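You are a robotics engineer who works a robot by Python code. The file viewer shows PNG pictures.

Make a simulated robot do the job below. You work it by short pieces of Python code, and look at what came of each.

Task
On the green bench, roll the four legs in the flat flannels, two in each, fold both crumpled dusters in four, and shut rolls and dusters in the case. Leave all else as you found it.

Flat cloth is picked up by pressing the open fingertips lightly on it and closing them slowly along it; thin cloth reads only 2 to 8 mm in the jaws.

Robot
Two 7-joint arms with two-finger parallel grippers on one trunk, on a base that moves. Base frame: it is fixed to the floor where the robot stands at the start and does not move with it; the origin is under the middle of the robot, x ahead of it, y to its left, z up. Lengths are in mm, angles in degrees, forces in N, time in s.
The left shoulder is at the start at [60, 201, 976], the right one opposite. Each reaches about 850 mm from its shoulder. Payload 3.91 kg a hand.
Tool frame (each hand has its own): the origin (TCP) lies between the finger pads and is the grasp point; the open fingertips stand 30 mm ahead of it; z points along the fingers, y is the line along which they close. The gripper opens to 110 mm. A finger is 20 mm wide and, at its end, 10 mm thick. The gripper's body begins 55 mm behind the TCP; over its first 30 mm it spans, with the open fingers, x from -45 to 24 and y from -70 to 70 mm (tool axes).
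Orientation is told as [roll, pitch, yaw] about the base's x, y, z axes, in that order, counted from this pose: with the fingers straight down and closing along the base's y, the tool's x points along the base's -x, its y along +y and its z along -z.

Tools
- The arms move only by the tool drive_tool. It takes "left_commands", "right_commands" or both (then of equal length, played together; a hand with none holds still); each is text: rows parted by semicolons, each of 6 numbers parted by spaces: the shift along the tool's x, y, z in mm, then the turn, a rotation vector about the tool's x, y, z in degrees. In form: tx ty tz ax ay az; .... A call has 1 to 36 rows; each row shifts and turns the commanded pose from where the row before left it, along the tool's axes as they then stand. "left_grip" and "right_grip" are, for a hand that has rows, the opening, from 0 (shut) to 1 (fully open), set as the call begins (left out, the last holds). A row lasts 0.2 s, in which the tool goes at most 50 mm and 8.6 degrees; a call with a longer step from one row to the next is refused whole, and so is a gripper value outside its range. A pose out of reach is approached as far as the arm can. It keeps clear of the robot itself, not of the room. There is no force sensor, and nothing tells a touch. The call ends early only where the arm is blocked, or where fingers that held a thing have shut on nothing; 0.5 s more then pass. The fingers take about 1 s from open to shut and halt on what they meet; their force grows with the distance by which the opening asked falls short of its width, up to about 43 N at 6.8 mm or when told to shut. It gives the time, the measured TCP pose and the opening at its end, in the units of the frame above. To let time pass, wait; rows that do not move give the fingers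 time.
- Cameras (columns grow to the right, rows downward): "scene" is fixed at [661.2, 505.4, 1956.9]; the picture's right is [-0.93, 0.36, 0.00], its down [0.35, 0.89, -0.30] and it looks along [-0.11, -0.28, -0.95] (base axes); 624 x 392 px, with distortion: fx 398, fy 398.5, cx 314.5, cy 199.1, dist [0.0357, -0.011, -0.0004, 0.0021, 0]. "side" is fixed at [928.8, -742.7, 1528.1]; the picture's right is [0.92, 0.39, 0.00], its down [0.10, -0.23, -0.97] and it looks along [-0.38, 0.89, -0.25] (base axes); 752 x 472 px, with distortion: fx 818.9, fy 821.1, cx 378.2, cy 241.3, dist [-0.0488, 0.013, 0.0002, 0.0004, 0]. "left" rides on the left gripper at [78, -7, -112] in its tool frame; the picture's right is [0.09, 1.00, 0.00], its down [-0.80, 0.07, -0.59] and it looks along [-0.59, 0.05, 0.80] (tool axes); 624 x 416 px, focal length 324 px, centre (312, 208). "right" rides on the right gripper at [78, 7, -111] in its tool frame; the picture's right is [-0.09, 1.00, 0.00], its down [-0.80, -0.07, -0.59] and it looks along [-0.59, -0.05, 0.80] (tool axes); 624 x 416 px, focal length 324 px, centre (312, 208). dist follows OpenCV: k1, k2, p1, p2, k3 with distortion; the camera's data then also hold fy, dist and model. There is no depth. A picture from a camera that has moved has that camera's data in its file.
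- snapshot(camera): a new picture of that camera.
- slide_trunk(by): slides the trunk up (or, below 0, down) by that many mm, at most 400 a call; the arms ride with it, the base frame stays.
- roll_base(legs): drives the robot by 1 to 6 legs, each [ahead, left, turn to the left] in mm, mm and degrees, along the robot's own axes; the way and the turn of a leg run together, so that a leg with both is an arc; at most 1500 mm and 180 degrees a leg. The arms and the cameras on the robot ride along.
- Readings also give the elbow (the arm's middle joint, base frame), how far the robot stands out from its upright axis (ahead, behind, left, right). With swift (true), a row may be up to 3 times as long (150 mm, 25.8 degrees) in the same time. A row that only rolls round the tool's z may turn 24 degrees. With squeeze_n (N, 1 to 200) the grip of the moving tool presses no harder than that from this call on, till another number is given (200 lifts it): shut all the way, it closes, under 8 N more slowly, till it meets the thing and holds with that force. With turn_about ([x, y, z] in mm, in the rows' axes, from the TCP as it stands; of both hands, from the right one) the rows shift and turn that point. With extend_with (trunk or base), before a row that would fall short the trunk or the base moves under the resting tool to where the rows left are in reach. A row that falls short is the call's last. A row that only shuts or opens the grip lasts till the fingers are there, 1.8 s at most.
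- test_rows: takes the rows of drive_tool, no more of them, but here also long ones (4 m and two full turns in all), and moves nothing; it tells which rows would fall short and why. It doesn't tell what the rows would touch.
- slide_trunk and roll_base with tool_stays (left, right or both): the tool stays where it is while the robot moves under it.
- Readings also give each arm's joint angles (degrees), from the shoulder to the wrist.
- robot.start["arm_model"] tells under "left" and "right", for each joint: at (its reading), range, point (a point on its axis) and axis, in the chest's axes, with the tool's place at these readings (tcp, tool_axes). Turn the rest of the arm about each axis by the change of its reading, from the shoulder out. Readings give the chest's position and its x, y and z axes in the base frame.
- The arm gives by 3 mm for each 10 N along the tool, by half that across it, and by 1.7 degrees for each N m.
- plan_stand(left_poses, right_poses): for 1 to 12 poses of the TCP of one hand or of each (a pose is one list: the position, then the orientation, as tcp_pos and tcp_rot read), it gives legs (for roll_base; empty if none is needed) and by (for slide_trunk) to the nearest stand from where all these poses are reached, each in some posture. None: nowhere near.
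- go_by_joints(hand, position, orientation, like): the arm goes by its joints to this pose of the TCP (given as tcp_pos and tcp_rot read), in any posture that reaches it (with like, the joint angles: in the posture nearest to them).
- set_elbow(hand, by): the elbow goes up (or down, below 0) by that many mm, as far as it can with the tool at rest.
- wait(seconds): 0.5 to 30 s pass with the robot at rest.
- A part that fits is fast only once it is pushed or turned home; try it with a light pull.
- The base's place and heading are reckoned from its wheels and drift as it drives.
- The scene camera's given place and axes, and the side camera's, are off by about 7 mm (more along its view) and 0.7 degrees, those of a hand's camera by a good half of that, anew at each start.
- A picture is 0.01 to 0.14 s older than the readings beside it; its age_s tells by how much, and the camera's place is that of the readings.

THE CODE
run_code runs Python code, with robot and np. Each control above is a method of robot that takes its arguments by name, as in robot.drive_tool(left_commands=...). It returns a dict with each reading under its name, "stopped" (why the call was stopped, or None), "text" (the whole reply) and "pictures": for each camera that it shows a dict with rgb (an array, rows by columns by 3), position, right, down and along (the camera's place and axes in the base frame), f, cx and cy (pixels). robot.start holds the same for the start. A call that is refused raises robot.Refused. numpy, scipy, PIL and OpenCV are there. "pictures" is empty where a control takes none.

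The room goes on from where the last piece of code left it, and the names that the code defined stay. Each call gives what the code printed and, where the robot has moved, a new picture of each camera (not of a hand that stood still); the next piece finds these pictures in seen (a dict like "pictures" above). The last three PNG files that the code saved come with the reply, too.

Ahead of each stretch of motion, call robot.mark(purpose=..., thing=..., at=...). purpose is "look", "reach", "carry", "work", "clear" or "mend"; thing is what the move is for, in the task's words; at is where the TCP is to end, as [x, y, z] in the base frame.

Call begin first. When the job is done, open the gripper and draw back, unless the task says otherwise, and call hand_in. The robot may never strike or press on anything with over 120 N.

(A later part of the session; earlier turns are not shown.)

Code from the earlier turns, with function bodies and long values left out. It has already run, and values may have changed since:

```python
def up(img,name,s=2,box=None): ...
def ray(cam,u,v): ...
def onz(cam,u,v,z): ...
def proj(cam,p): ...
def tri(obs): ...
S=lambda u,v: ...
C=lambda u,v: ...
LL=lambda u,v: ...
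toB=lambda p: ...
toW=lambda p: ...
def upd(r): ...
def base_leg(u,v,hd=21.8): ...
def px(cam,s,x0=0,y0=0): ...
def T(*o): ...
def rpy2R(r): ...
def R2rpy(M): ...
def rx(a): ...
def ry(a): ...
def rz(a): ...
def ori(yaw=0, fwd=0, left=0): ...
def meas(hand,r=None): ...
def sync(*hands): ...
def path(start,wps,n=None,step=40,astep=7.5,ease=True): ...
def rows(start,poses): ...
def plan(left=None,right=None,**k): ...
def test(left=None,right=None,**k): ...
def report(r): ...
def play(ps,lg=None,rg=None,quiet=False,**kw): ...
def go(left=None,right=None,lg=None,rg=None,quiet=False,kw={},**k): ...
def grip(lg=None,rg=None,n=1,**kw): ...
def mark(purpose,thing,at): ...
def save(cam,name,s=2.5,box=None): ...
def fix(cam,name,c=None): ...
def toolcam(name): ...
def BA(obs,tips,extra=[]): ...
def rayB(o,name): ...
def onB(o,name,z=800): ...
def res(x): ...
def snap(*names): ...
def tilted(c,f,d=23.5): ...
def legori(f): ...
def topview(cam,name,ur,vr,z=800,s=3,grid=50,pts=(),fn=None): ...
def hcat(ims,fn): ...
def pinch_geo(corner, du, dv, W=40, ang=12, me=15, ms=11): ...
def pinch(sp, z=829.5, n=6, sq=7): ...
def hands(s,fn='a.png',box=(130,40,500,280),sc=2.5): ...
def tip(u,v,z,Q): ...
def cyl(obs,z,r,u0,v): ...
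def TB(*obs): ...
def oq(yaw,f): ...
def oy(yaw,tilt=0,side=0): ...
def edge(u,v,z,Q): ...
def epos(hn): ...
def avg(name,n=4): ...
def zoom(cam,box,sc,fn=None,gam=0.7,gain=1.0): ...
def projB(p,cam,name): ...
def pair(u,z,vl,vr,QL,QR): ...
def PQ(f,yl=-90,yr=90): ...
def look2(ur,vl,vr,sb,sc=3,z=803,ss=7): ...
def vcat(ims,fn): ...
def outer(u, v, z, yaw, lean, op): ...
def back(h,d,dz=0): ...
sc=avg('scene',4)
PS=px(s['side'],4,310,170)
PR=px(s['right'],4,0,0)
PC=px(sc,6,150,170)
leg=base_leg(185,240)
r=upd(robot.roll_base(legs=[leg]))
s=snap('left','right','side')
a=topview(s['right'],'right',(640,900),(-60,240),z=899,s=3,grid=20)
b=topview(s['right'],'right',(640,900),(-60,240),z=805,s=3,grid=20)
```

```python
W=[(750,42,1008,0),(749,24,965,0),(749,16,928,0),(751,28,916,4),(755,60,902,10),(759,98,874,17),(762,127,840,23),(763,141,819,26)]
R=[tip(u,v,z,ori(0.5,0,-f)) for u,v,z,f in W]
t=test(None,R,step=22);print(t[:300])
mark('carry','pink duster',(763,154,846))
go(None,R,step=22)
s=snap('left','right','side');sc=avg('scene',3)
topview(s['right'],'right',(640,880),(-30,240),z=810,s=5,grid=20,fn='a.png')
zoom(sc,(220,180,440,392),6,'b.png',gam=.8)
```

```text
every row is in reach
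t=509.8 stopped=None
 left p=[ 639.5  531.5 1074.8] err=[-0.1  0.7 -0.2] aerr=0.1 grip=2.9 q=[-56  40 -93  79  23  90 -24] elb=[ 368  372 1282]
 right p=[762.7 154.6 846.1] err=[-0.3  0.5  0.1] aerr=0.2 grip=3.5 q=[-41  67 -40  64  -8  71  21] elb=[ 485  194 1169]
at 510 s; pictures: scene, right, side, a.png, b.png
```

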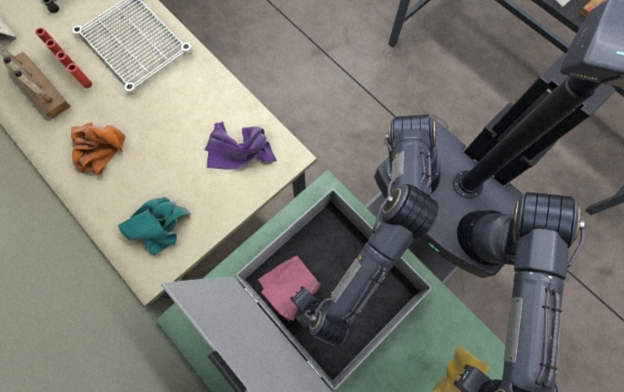

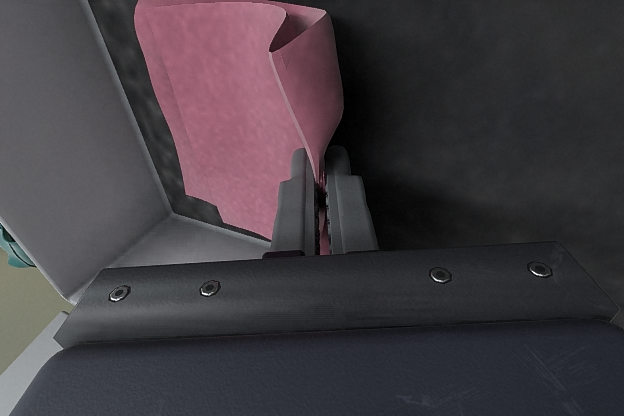

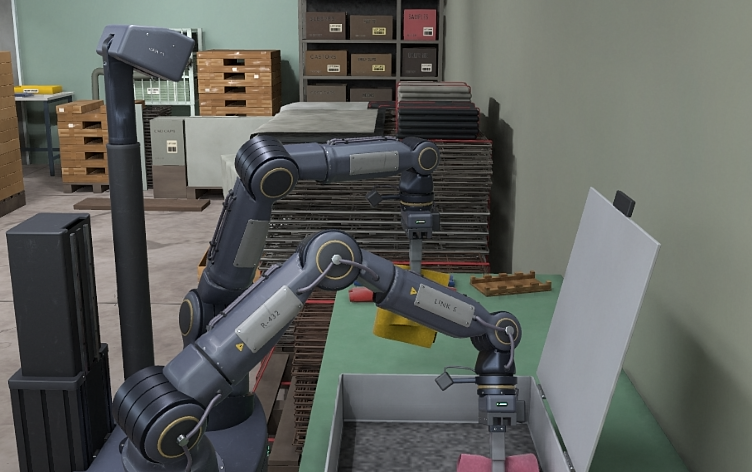

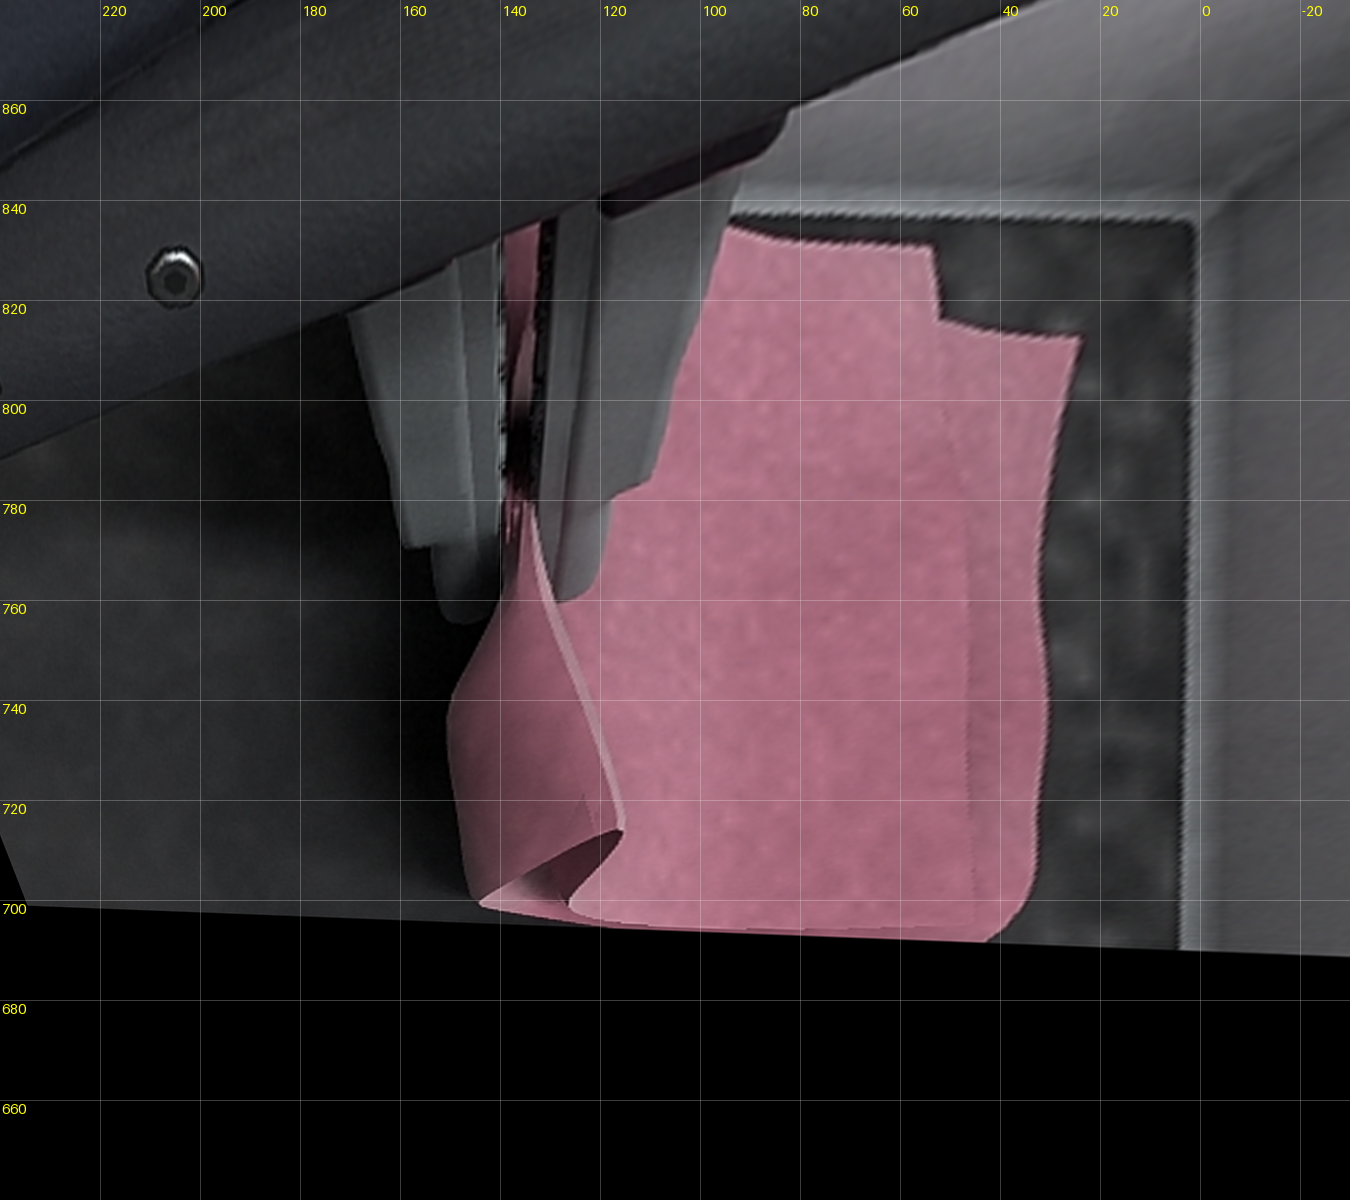

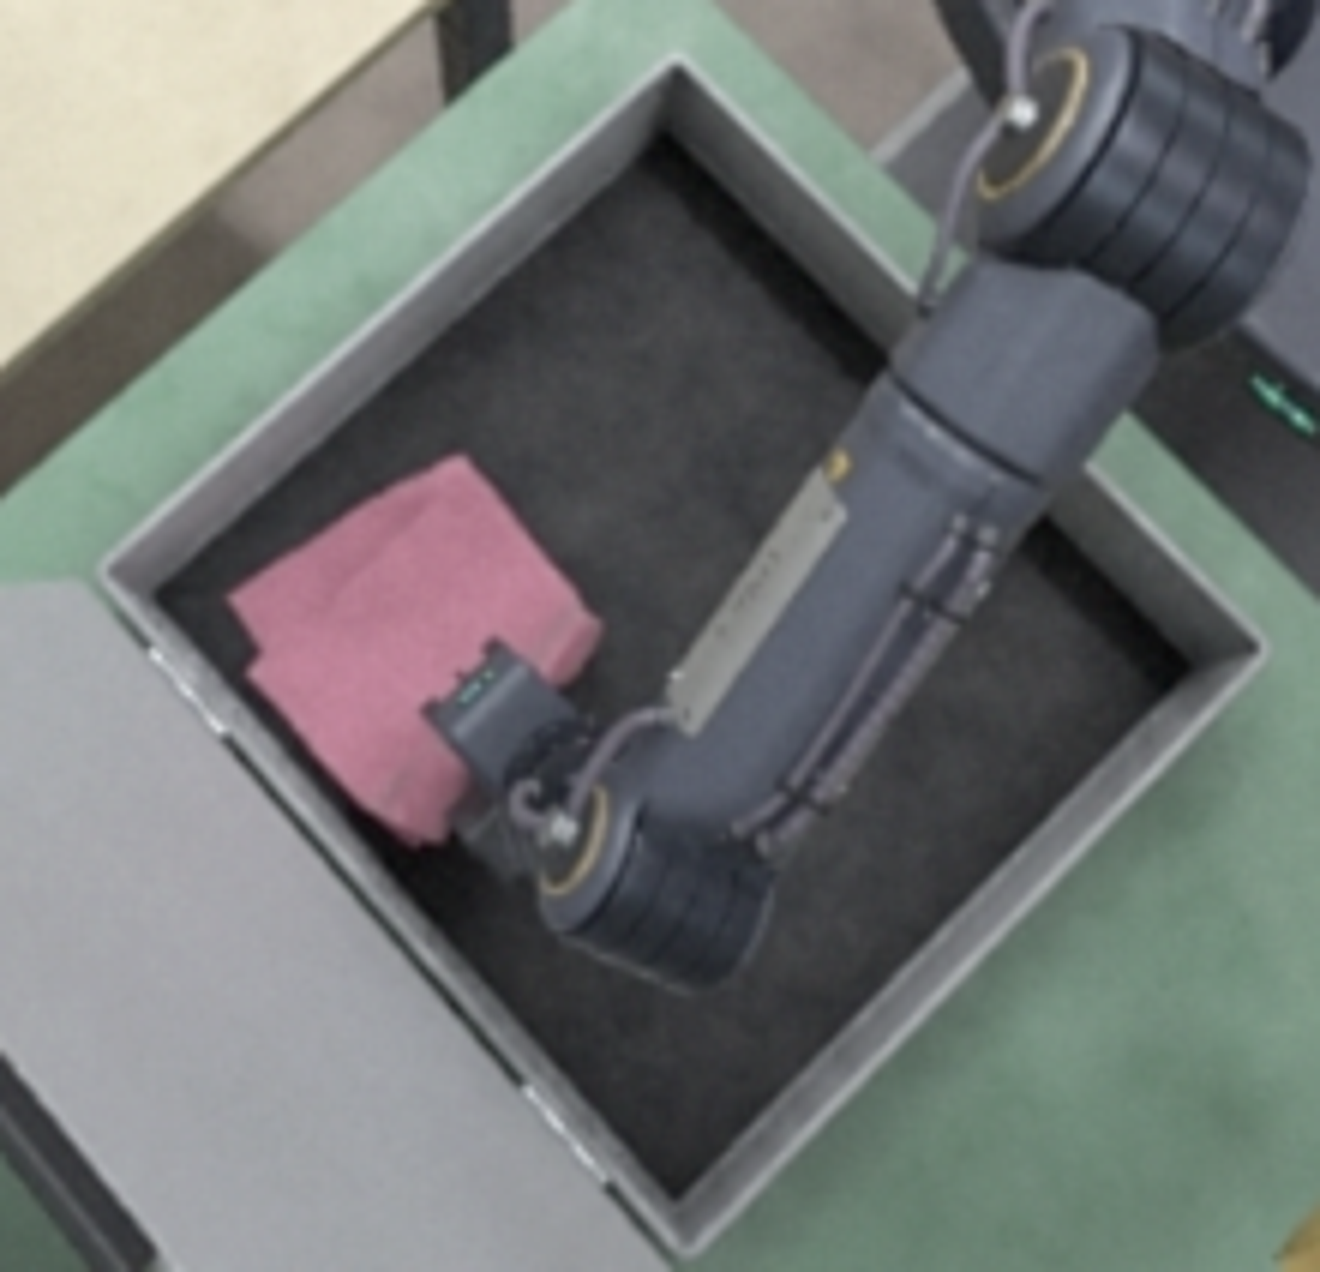

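```python
R=[tip(763,134,819,ori(0.5,0,-47))]
t=test(None,R,step=22);print(t[:300])
mark('work','pink duster',(763,156,839))
go(None,R,step=22)
s=snap('right');a=topview(s['right'],'right',(640,880),(-10,220),z=810,s=4,grid=20)
mark('clear','pink duster',(763,190,880))
grip(None,20,n=1)
go(None,[back('right',46,10)],n=3)
s=snap('left','right','side');sc=avg('scene',3)
b=topview(s['right'],'right',(640,880),(-10,220),z=810,s=4,grid=20);hcat([a,b],'a.png')
zoom(sc,(220,220,400,370),7,'b.png',gam=.8)
```

```text
every row is in reach
t=510.9 stopped=None
 left p=[ 639.6  531.7 1074.7] err=[ 0.   0.9 -0.3] aerr=0.1 grip=2.9 q=[-56  40 -93  79  23  90 -24] elb=[ 368  372 1282]
 right p=[763.2 156.3 840. ] err=[0.2 0.4 0.5] aerr=0.2 grip=3.5 q=[-44  80 -46  56 -16  81  26] elb=[ 486  245 1114]
t=511.9 stopped=None
 left p=[ 639.4  531.7 1074.8] err=[-0.2  0.8 -0.2] aerr=0.1 grip=2.9 q=[-56  40 -93  79  23  90 -24] elb=[ 368  372 1282]
 right p=[763.  156.9 840.7] err=[0.  0.9 1.2] aerr=0.1 grip=20.2 q=[-44  80 -46  56 -16  82  26] elb=[ 486  245 1114]
t=512.8 stopped=None
 left p=[ 639.6  531.8 1074.7] err=[ 0.1  0.9 -0.3] aerr=0.1 grip=2.9 q=[-56  40 -93  79  23  90 -24] elb=[ 368  372 1282]
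 right p=[763.  190.2 881.1] err=[-0.   0.6  0.3] aerr=0.2 grip=20.5 q=[-46  79 -45  49 -16  90  25] elb=[ 479  249 1120]
at 513 s; pictures: scene, right, side, a.png, b.png
```

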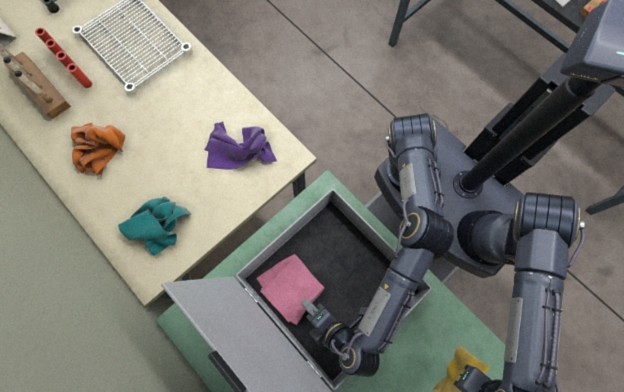

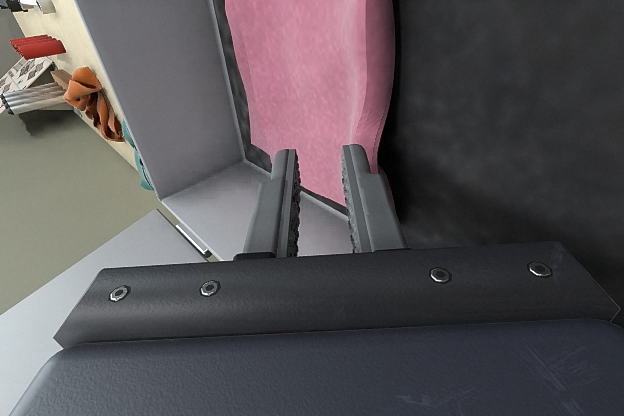

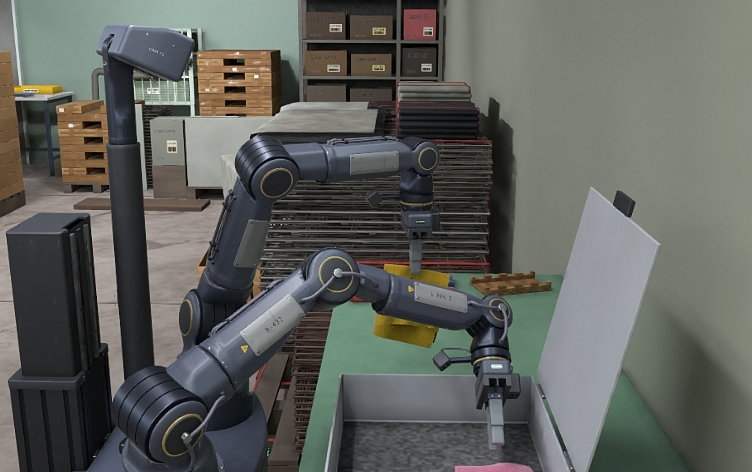

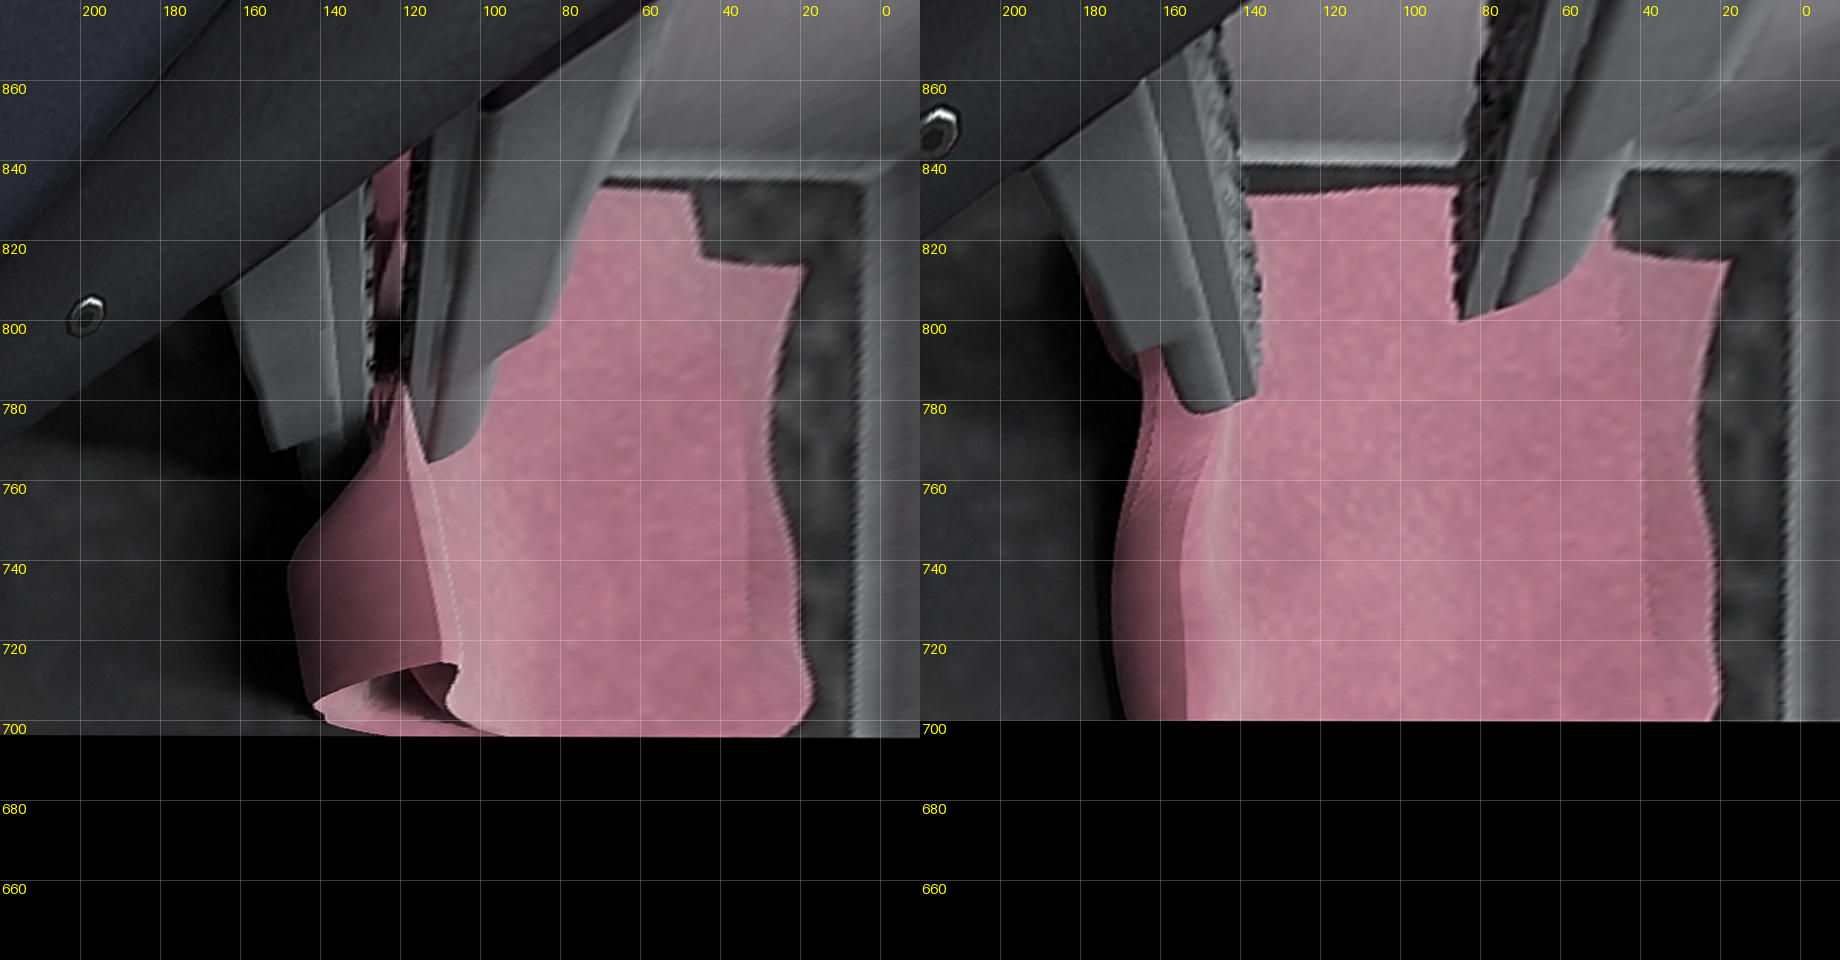

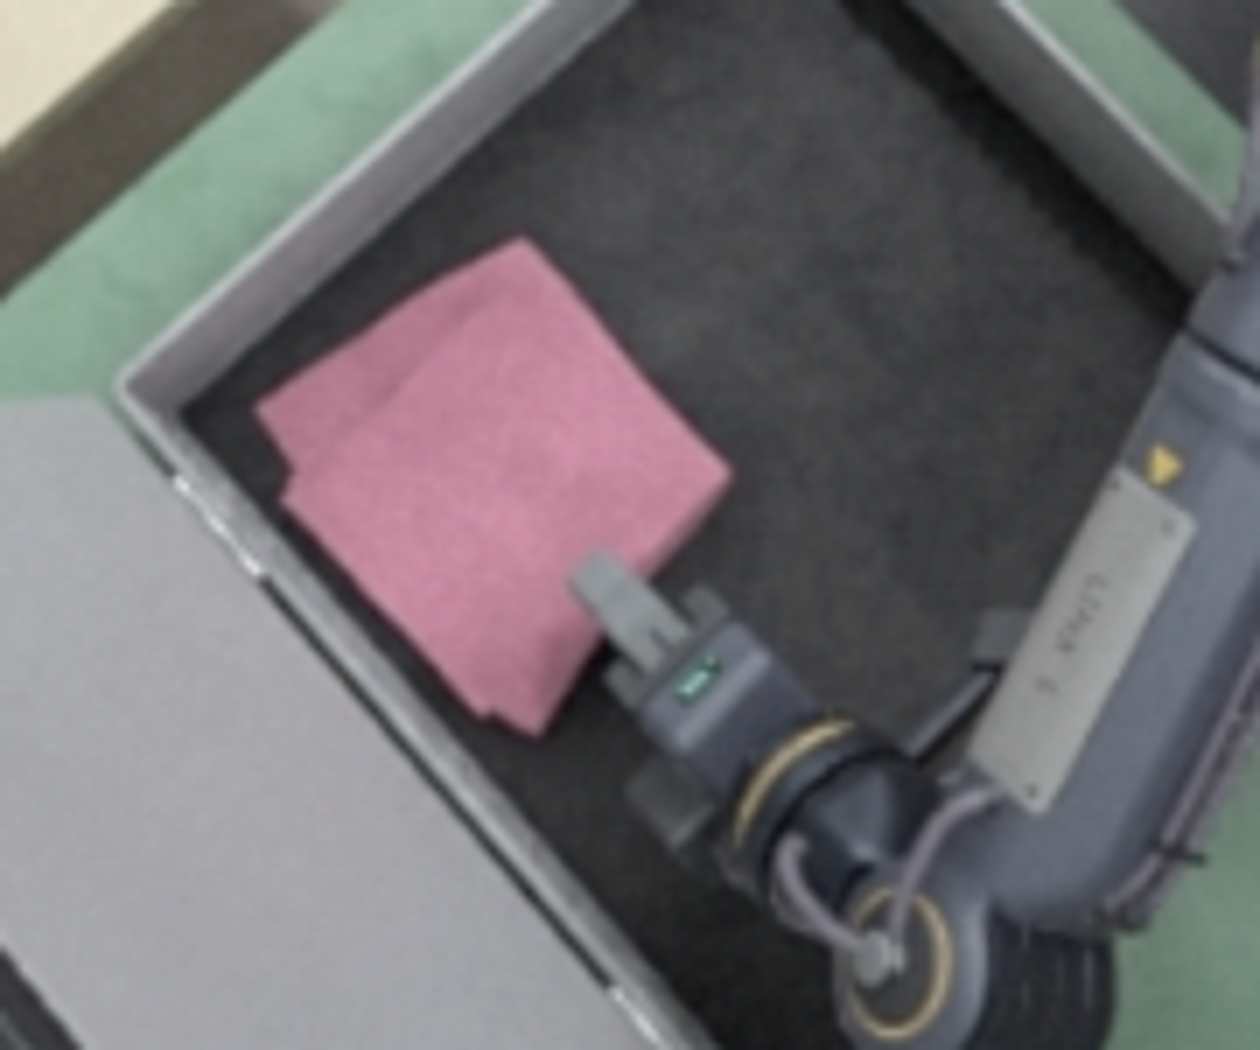

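```python
mark('work','pink duster',(788,108,839))
Q=ori(0.5)
go(None,[tip(778,148,846,ori(0.5,0,-20)),tip(788,128,824,Q)],step=20,quiet=True)
s0=snap('right')
go(None,[tip(788,128,808.5,Q)],n=2)
go(None,[tip(788,110,808.5,Q)],n=4)
s=snap('left','right','side')
a=topview(s0['right'],'right',(660,860),(-10,200),z=810,s=4.5,grid=20)
b=topview(s['right'],'right',(660,860),(-10,200),z=810,s=4.5,grid=20);hcat([a,b],'a.png')
```

```text
t=515.6 stopped=None
 left p=[ 639.5  531.2 1075. ] err=[-0.1  0.4  0. ] aerr=0.0 grip=2.9 q=[-56  40 -93  79  23  90 -24] elb=[ 368  372 1282]
 right p=[788.3 128.1 839.8] err=[0.3 0.1 1.3] aerr=0.3 grip=20.5 q=[-25  58 -30  65   5  63   5] elb=[ 508  103 1186]
t=516.7 stopped=None
 left p=[ 639.5  531.2 1074.8] err=[-0.1  0.4 -0.2] aerr=0.0 grip=2.9 q=[-56  40 -93  79  23  90 -24] elb=[ 368  372 1282]
 right p=[787.9 110.7 839.6] err=[-0.1  0.7  1.1] aerr=0.2 grip=20.5 q=[-24  57 -30  66   5  63   3] elb=[ 508   93 1188]
at 517 s; pictures: scene, right, side, a.png
```

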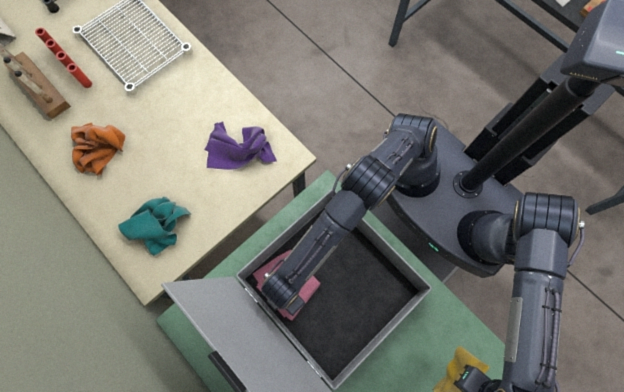

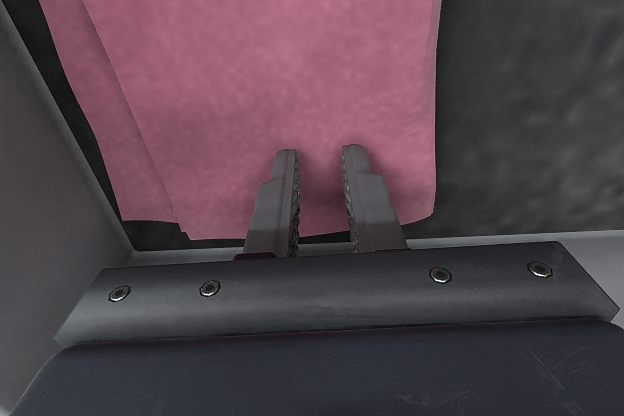

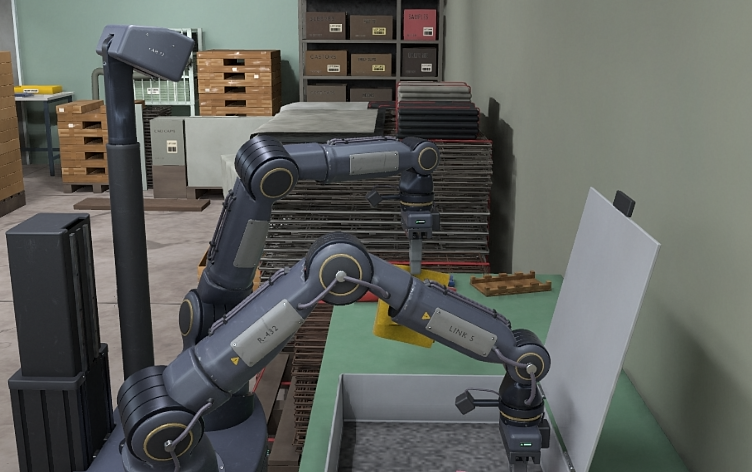

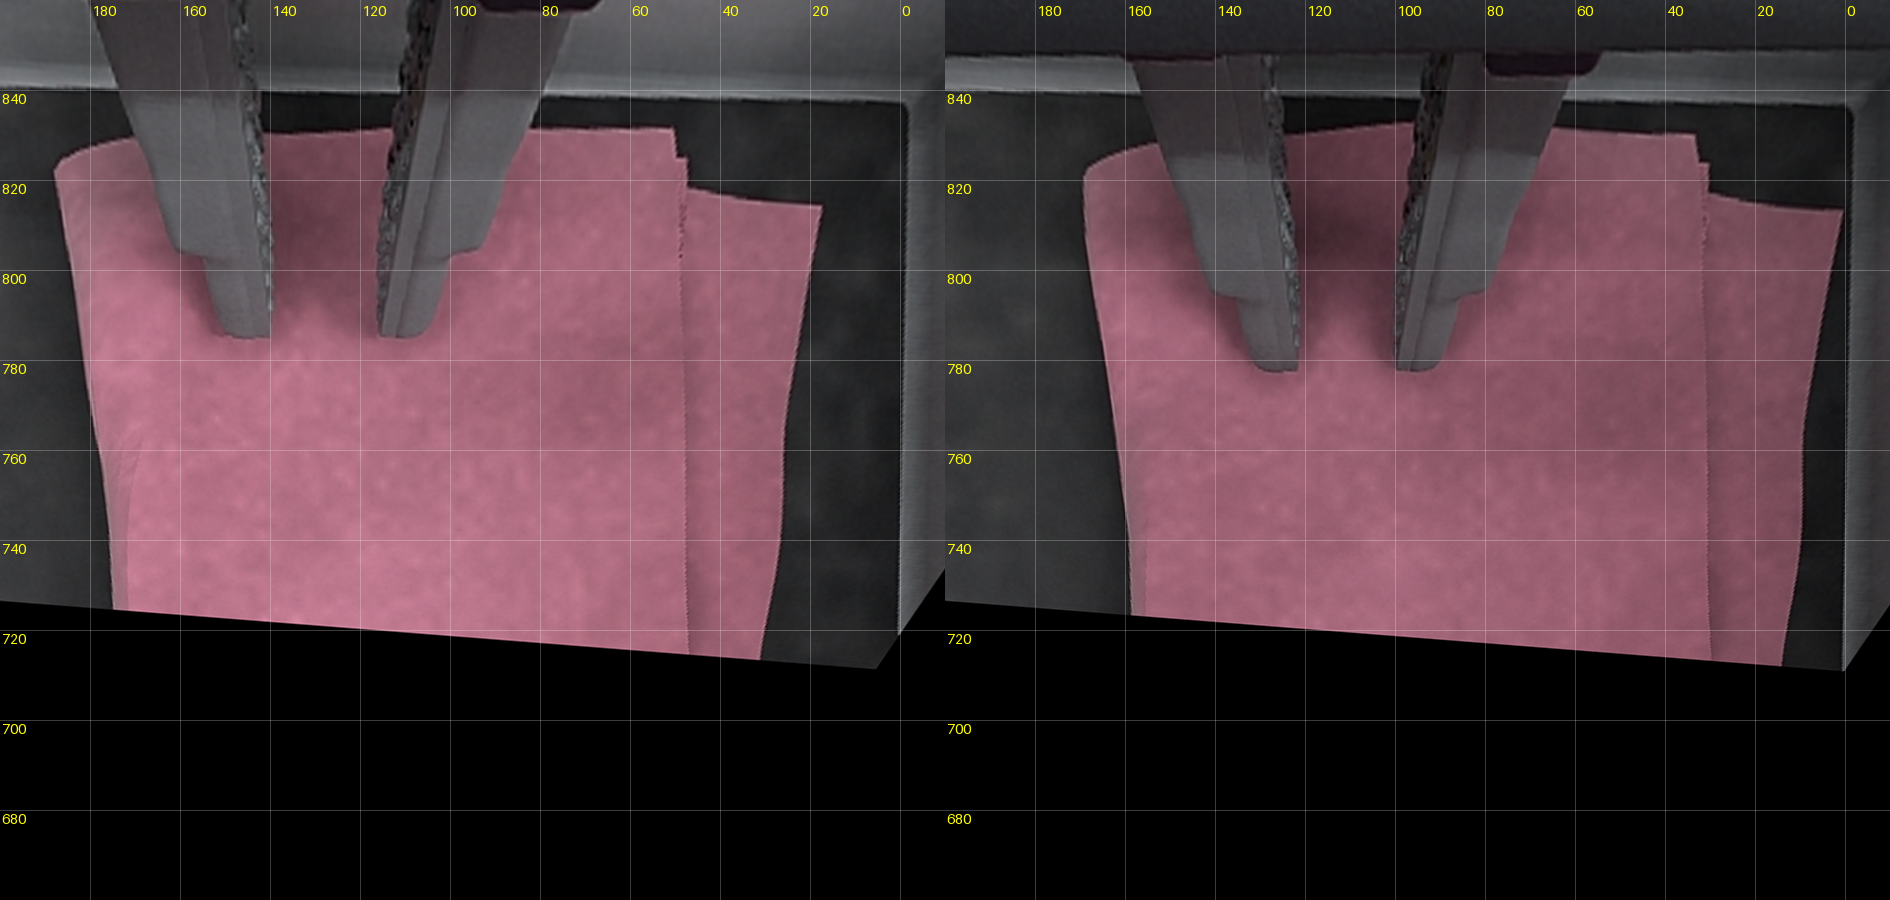

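```python
mark('clear','pink duster',(680,-170,1050))
go(None,[tip(788,110,835,Q)],n=1,quiet=True)
R=[tip(775,100,925,Q),tip(735,10,995,Q),tip(680,-170,1020,Q)]
L=[tip(632,500,1078,ori(7)),tip(618,330,1085,ori(8,0,-3)),tip(608,120,1060,ori(8,0,-3)),tip(606,40,1030,ori(8,0,-2))]
t=test(L,R,step=40);print(t[:500])
ps=plan(L,R,step=40)
for a,b in zip(ps['left'],ps['right']): print(np.round(a[0]),np.round(b[0]))
```

```text
every row is in reach
[ 636.  517. 1095.] [787. 110. 884.]
[ 630.  488. 1109.] [783. 107. 917.]
[ 626.  451. 1112.] [777. 102. 945.]
[ 623.  410. 1114.] [771.  94. 969.]
[ 620.  368. 1115.] [761.  74. 991.]
[ 618.  328. 1115.] [ 749.   47. 1009.]
[ 615.  288. 1114.] [ 738.   18. 1022.]
[ 613.  249. 1110.] [ 728.   -8. 1030.]
[ 611.  209. 1105.] [ 719.  -35. 1036.]
[ 610.  170. 1099.] [ 710.  -63. 1041.]
[ 608.  132. 1092.] [ 701.  -93. 1045.]
[ 607.   94. 1082.] [ 692. -123. 1048.]
[ 606.   57. 1067.] [ 684. -155. 1050.]
[ 606.   41. 1060.] [ 680. -170. 1050.]
at 517 s; pictures: scene, right, side
```

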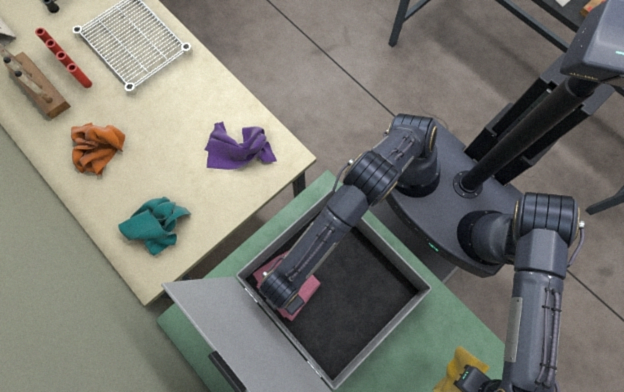

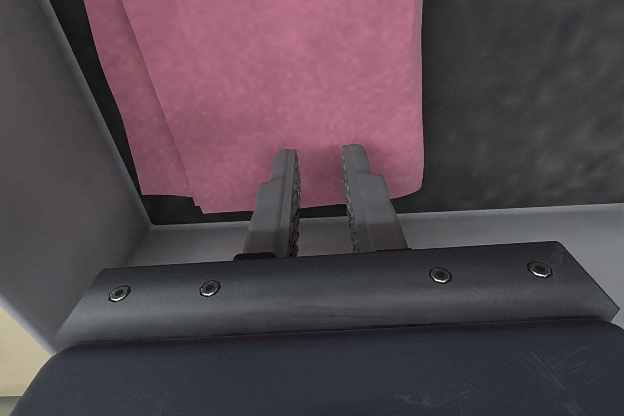

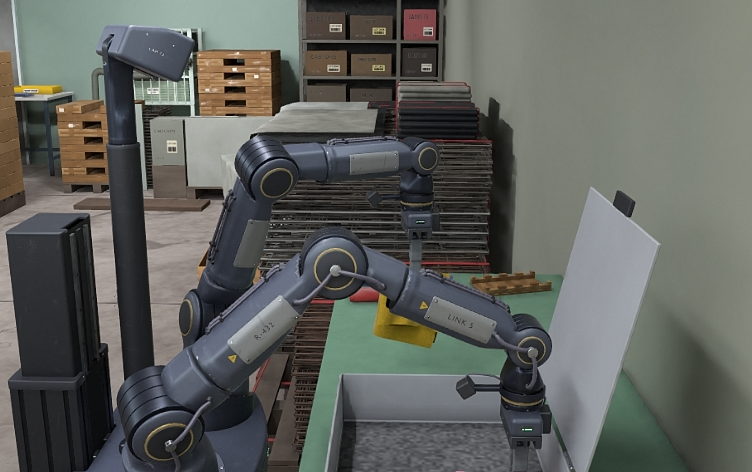

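```python
mark('carry','yellow duster',(617,170,846))
go(L,R,rg=88,step=36)
s=snap('left','right','side');sc=avg('scene',3)
zoom(s['left'],(60,0,560,290),3.5,'a.png',gam=.8)
zoom(s['side'],(300,280,600,472),5,'c.png',gam=.9)
```

```text
t=521.7 stopped=None
 left p=[ 605.7   41.3 1059.9] err=[-0.3  0.3 -0.1] aerr=0.3 grip=2.9 q=[-73  72 -77  41  53 105  38] elb=[ 342  198 1181]
 right p=[ 680.5 -169.6 1049.6] err=[ 0.5  0.4 -0.4] aerr=0.2 grip=87.7 q=[ -8  26 -37  62  -3  87 -25] elb=[ 395  -35 1269]
at 522 s; pictures: scene, right, left, side, a.png, c.png
```

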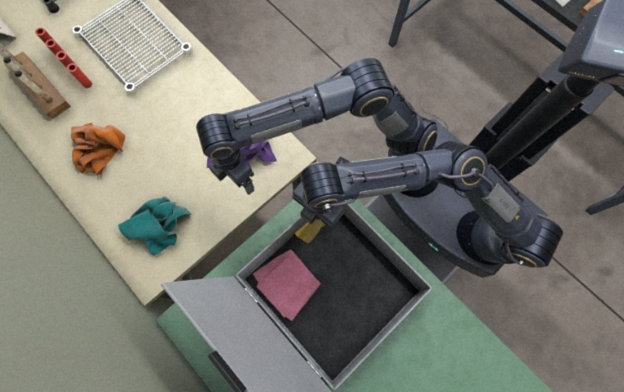

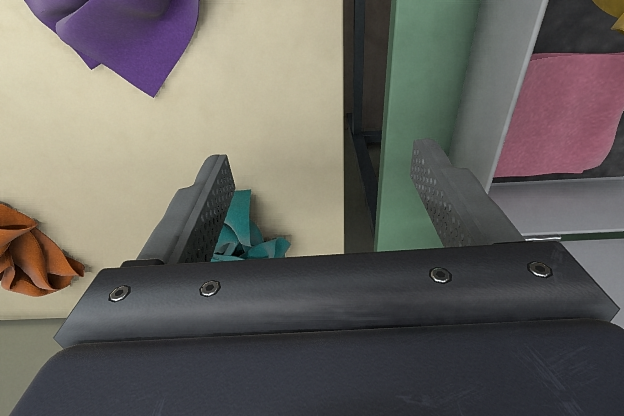

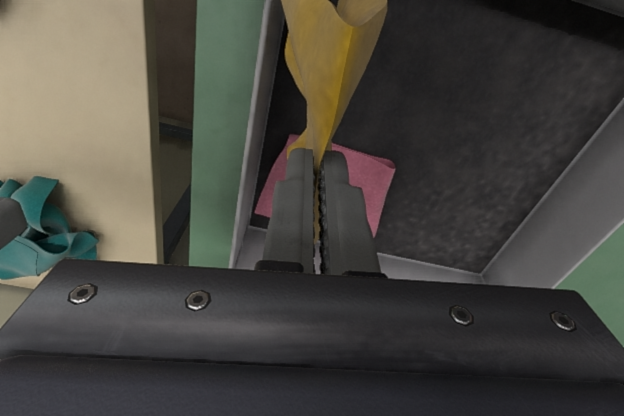

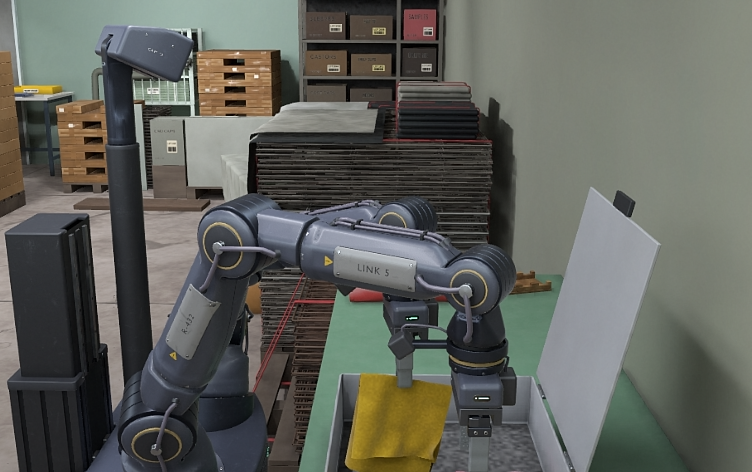

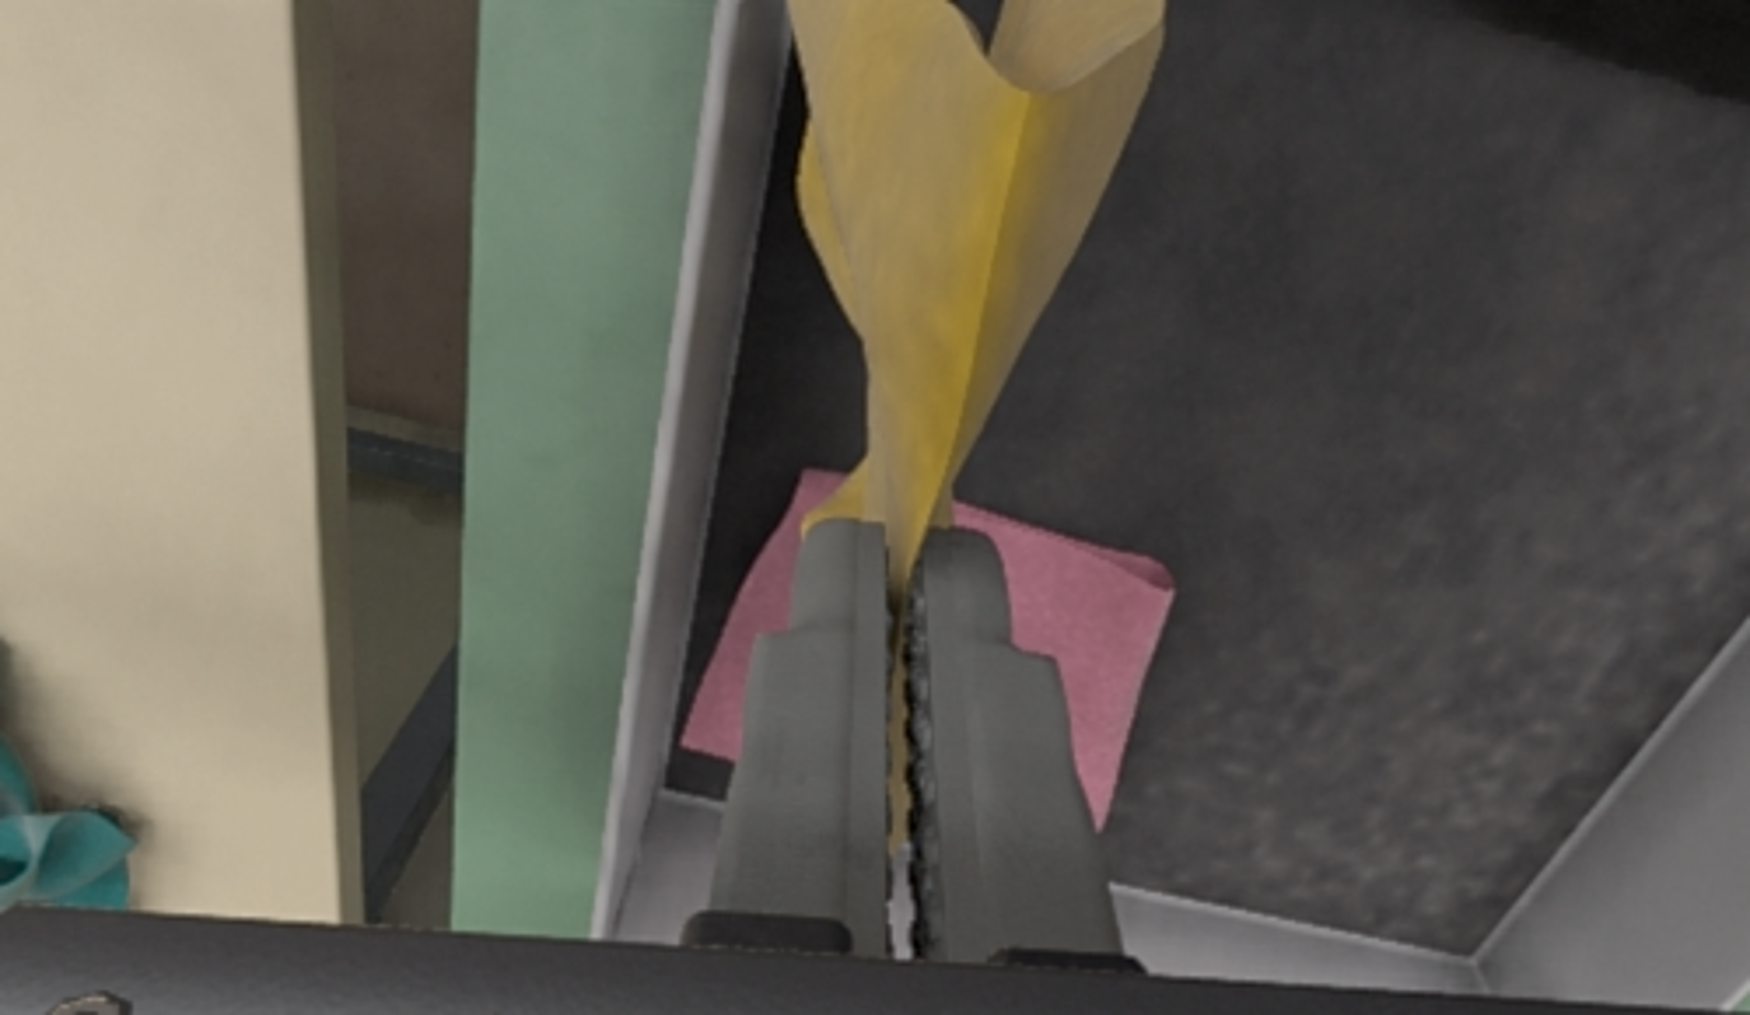

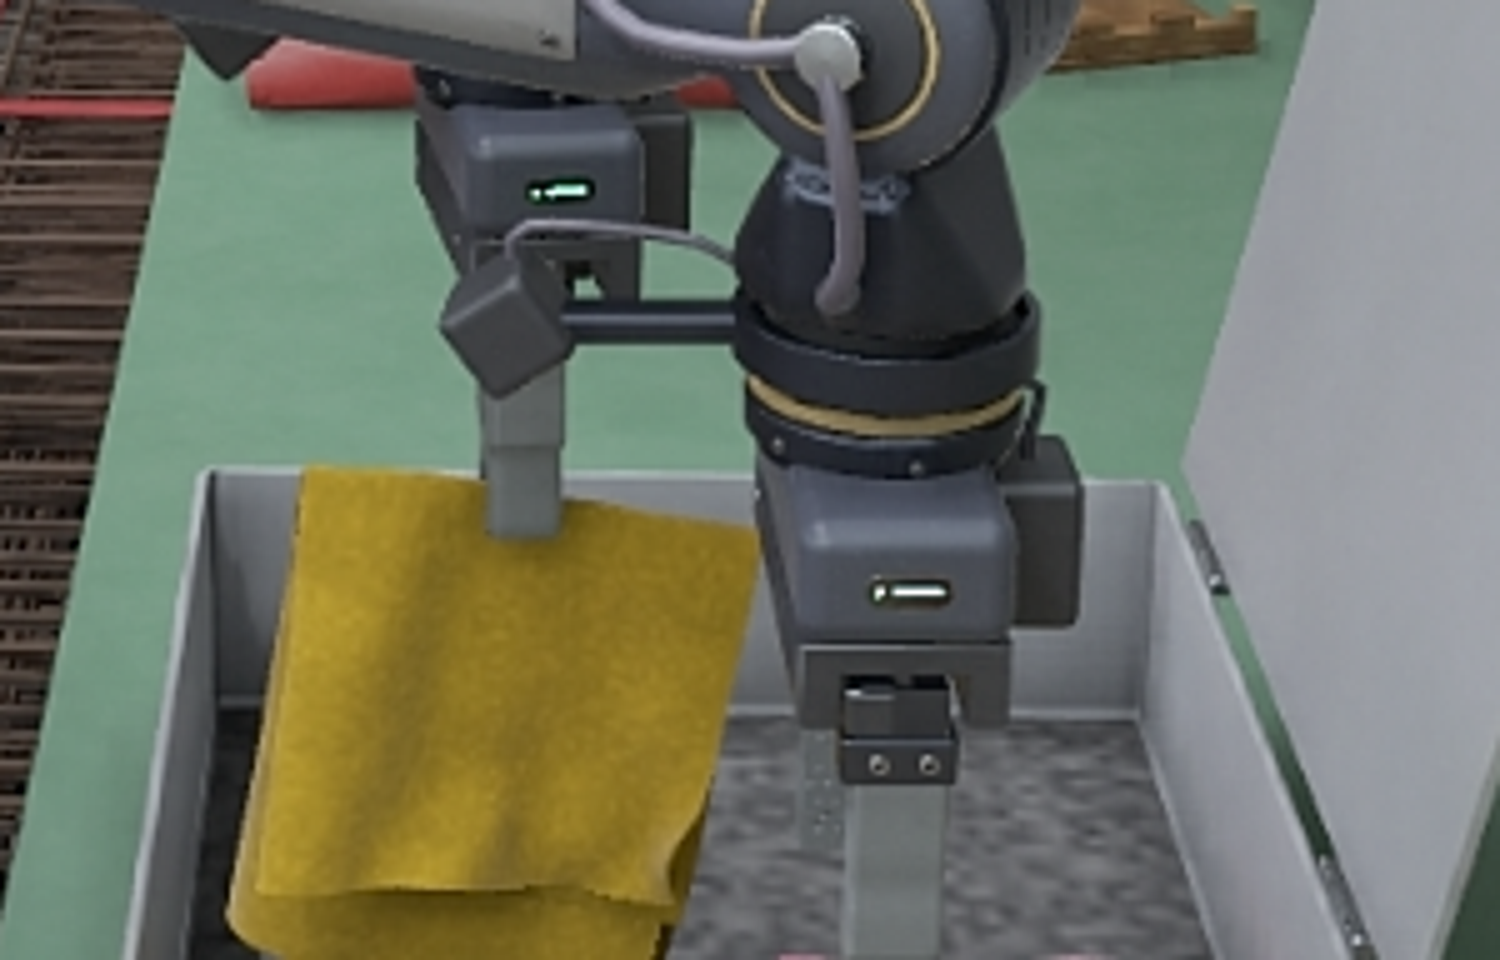

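```python
W=[(608,30,990,0),(609,28,972,1),(611,38,955,5),(613,66,924,11),(615,105,881,19),(617,138,844,28),(618,153,822,40)]
L=[tip(u,v,z,ori(8,0,-f)) for u,v,z,f in W]
t=test(L,None,step=22);print(t[:300])
go(L,None,step=22)
s=snap('left','right','side');sc=avg('scene',3)
topview(s['left'],'left',(510,740),(-30,240),z=810,s=5,grid=20,fn='a.png')
zoom(sc,(220,180,440,392),6,'b.png',gam=.8)
```

```text
every row is in reach
t=527.8 stopped=None
 left p=[617.7 172.3 845.6] err=[-0.3  0.1  0.6] aerr=0.1 grip=2.9 q=[-63  65 -60 105  88  68 -30] elb=[ 386  243 1205]
 right p=[ 679.9 -169.6 1050. ] err=[-0.1  0.4 -0. ] aerr=0.2 grip=87.7 q=[ -8  26 -37  62  -3  87 -25] elb=[ 395  -36 1270]
at 528 s; pictures: scene, left, side, a.png, b.png
```

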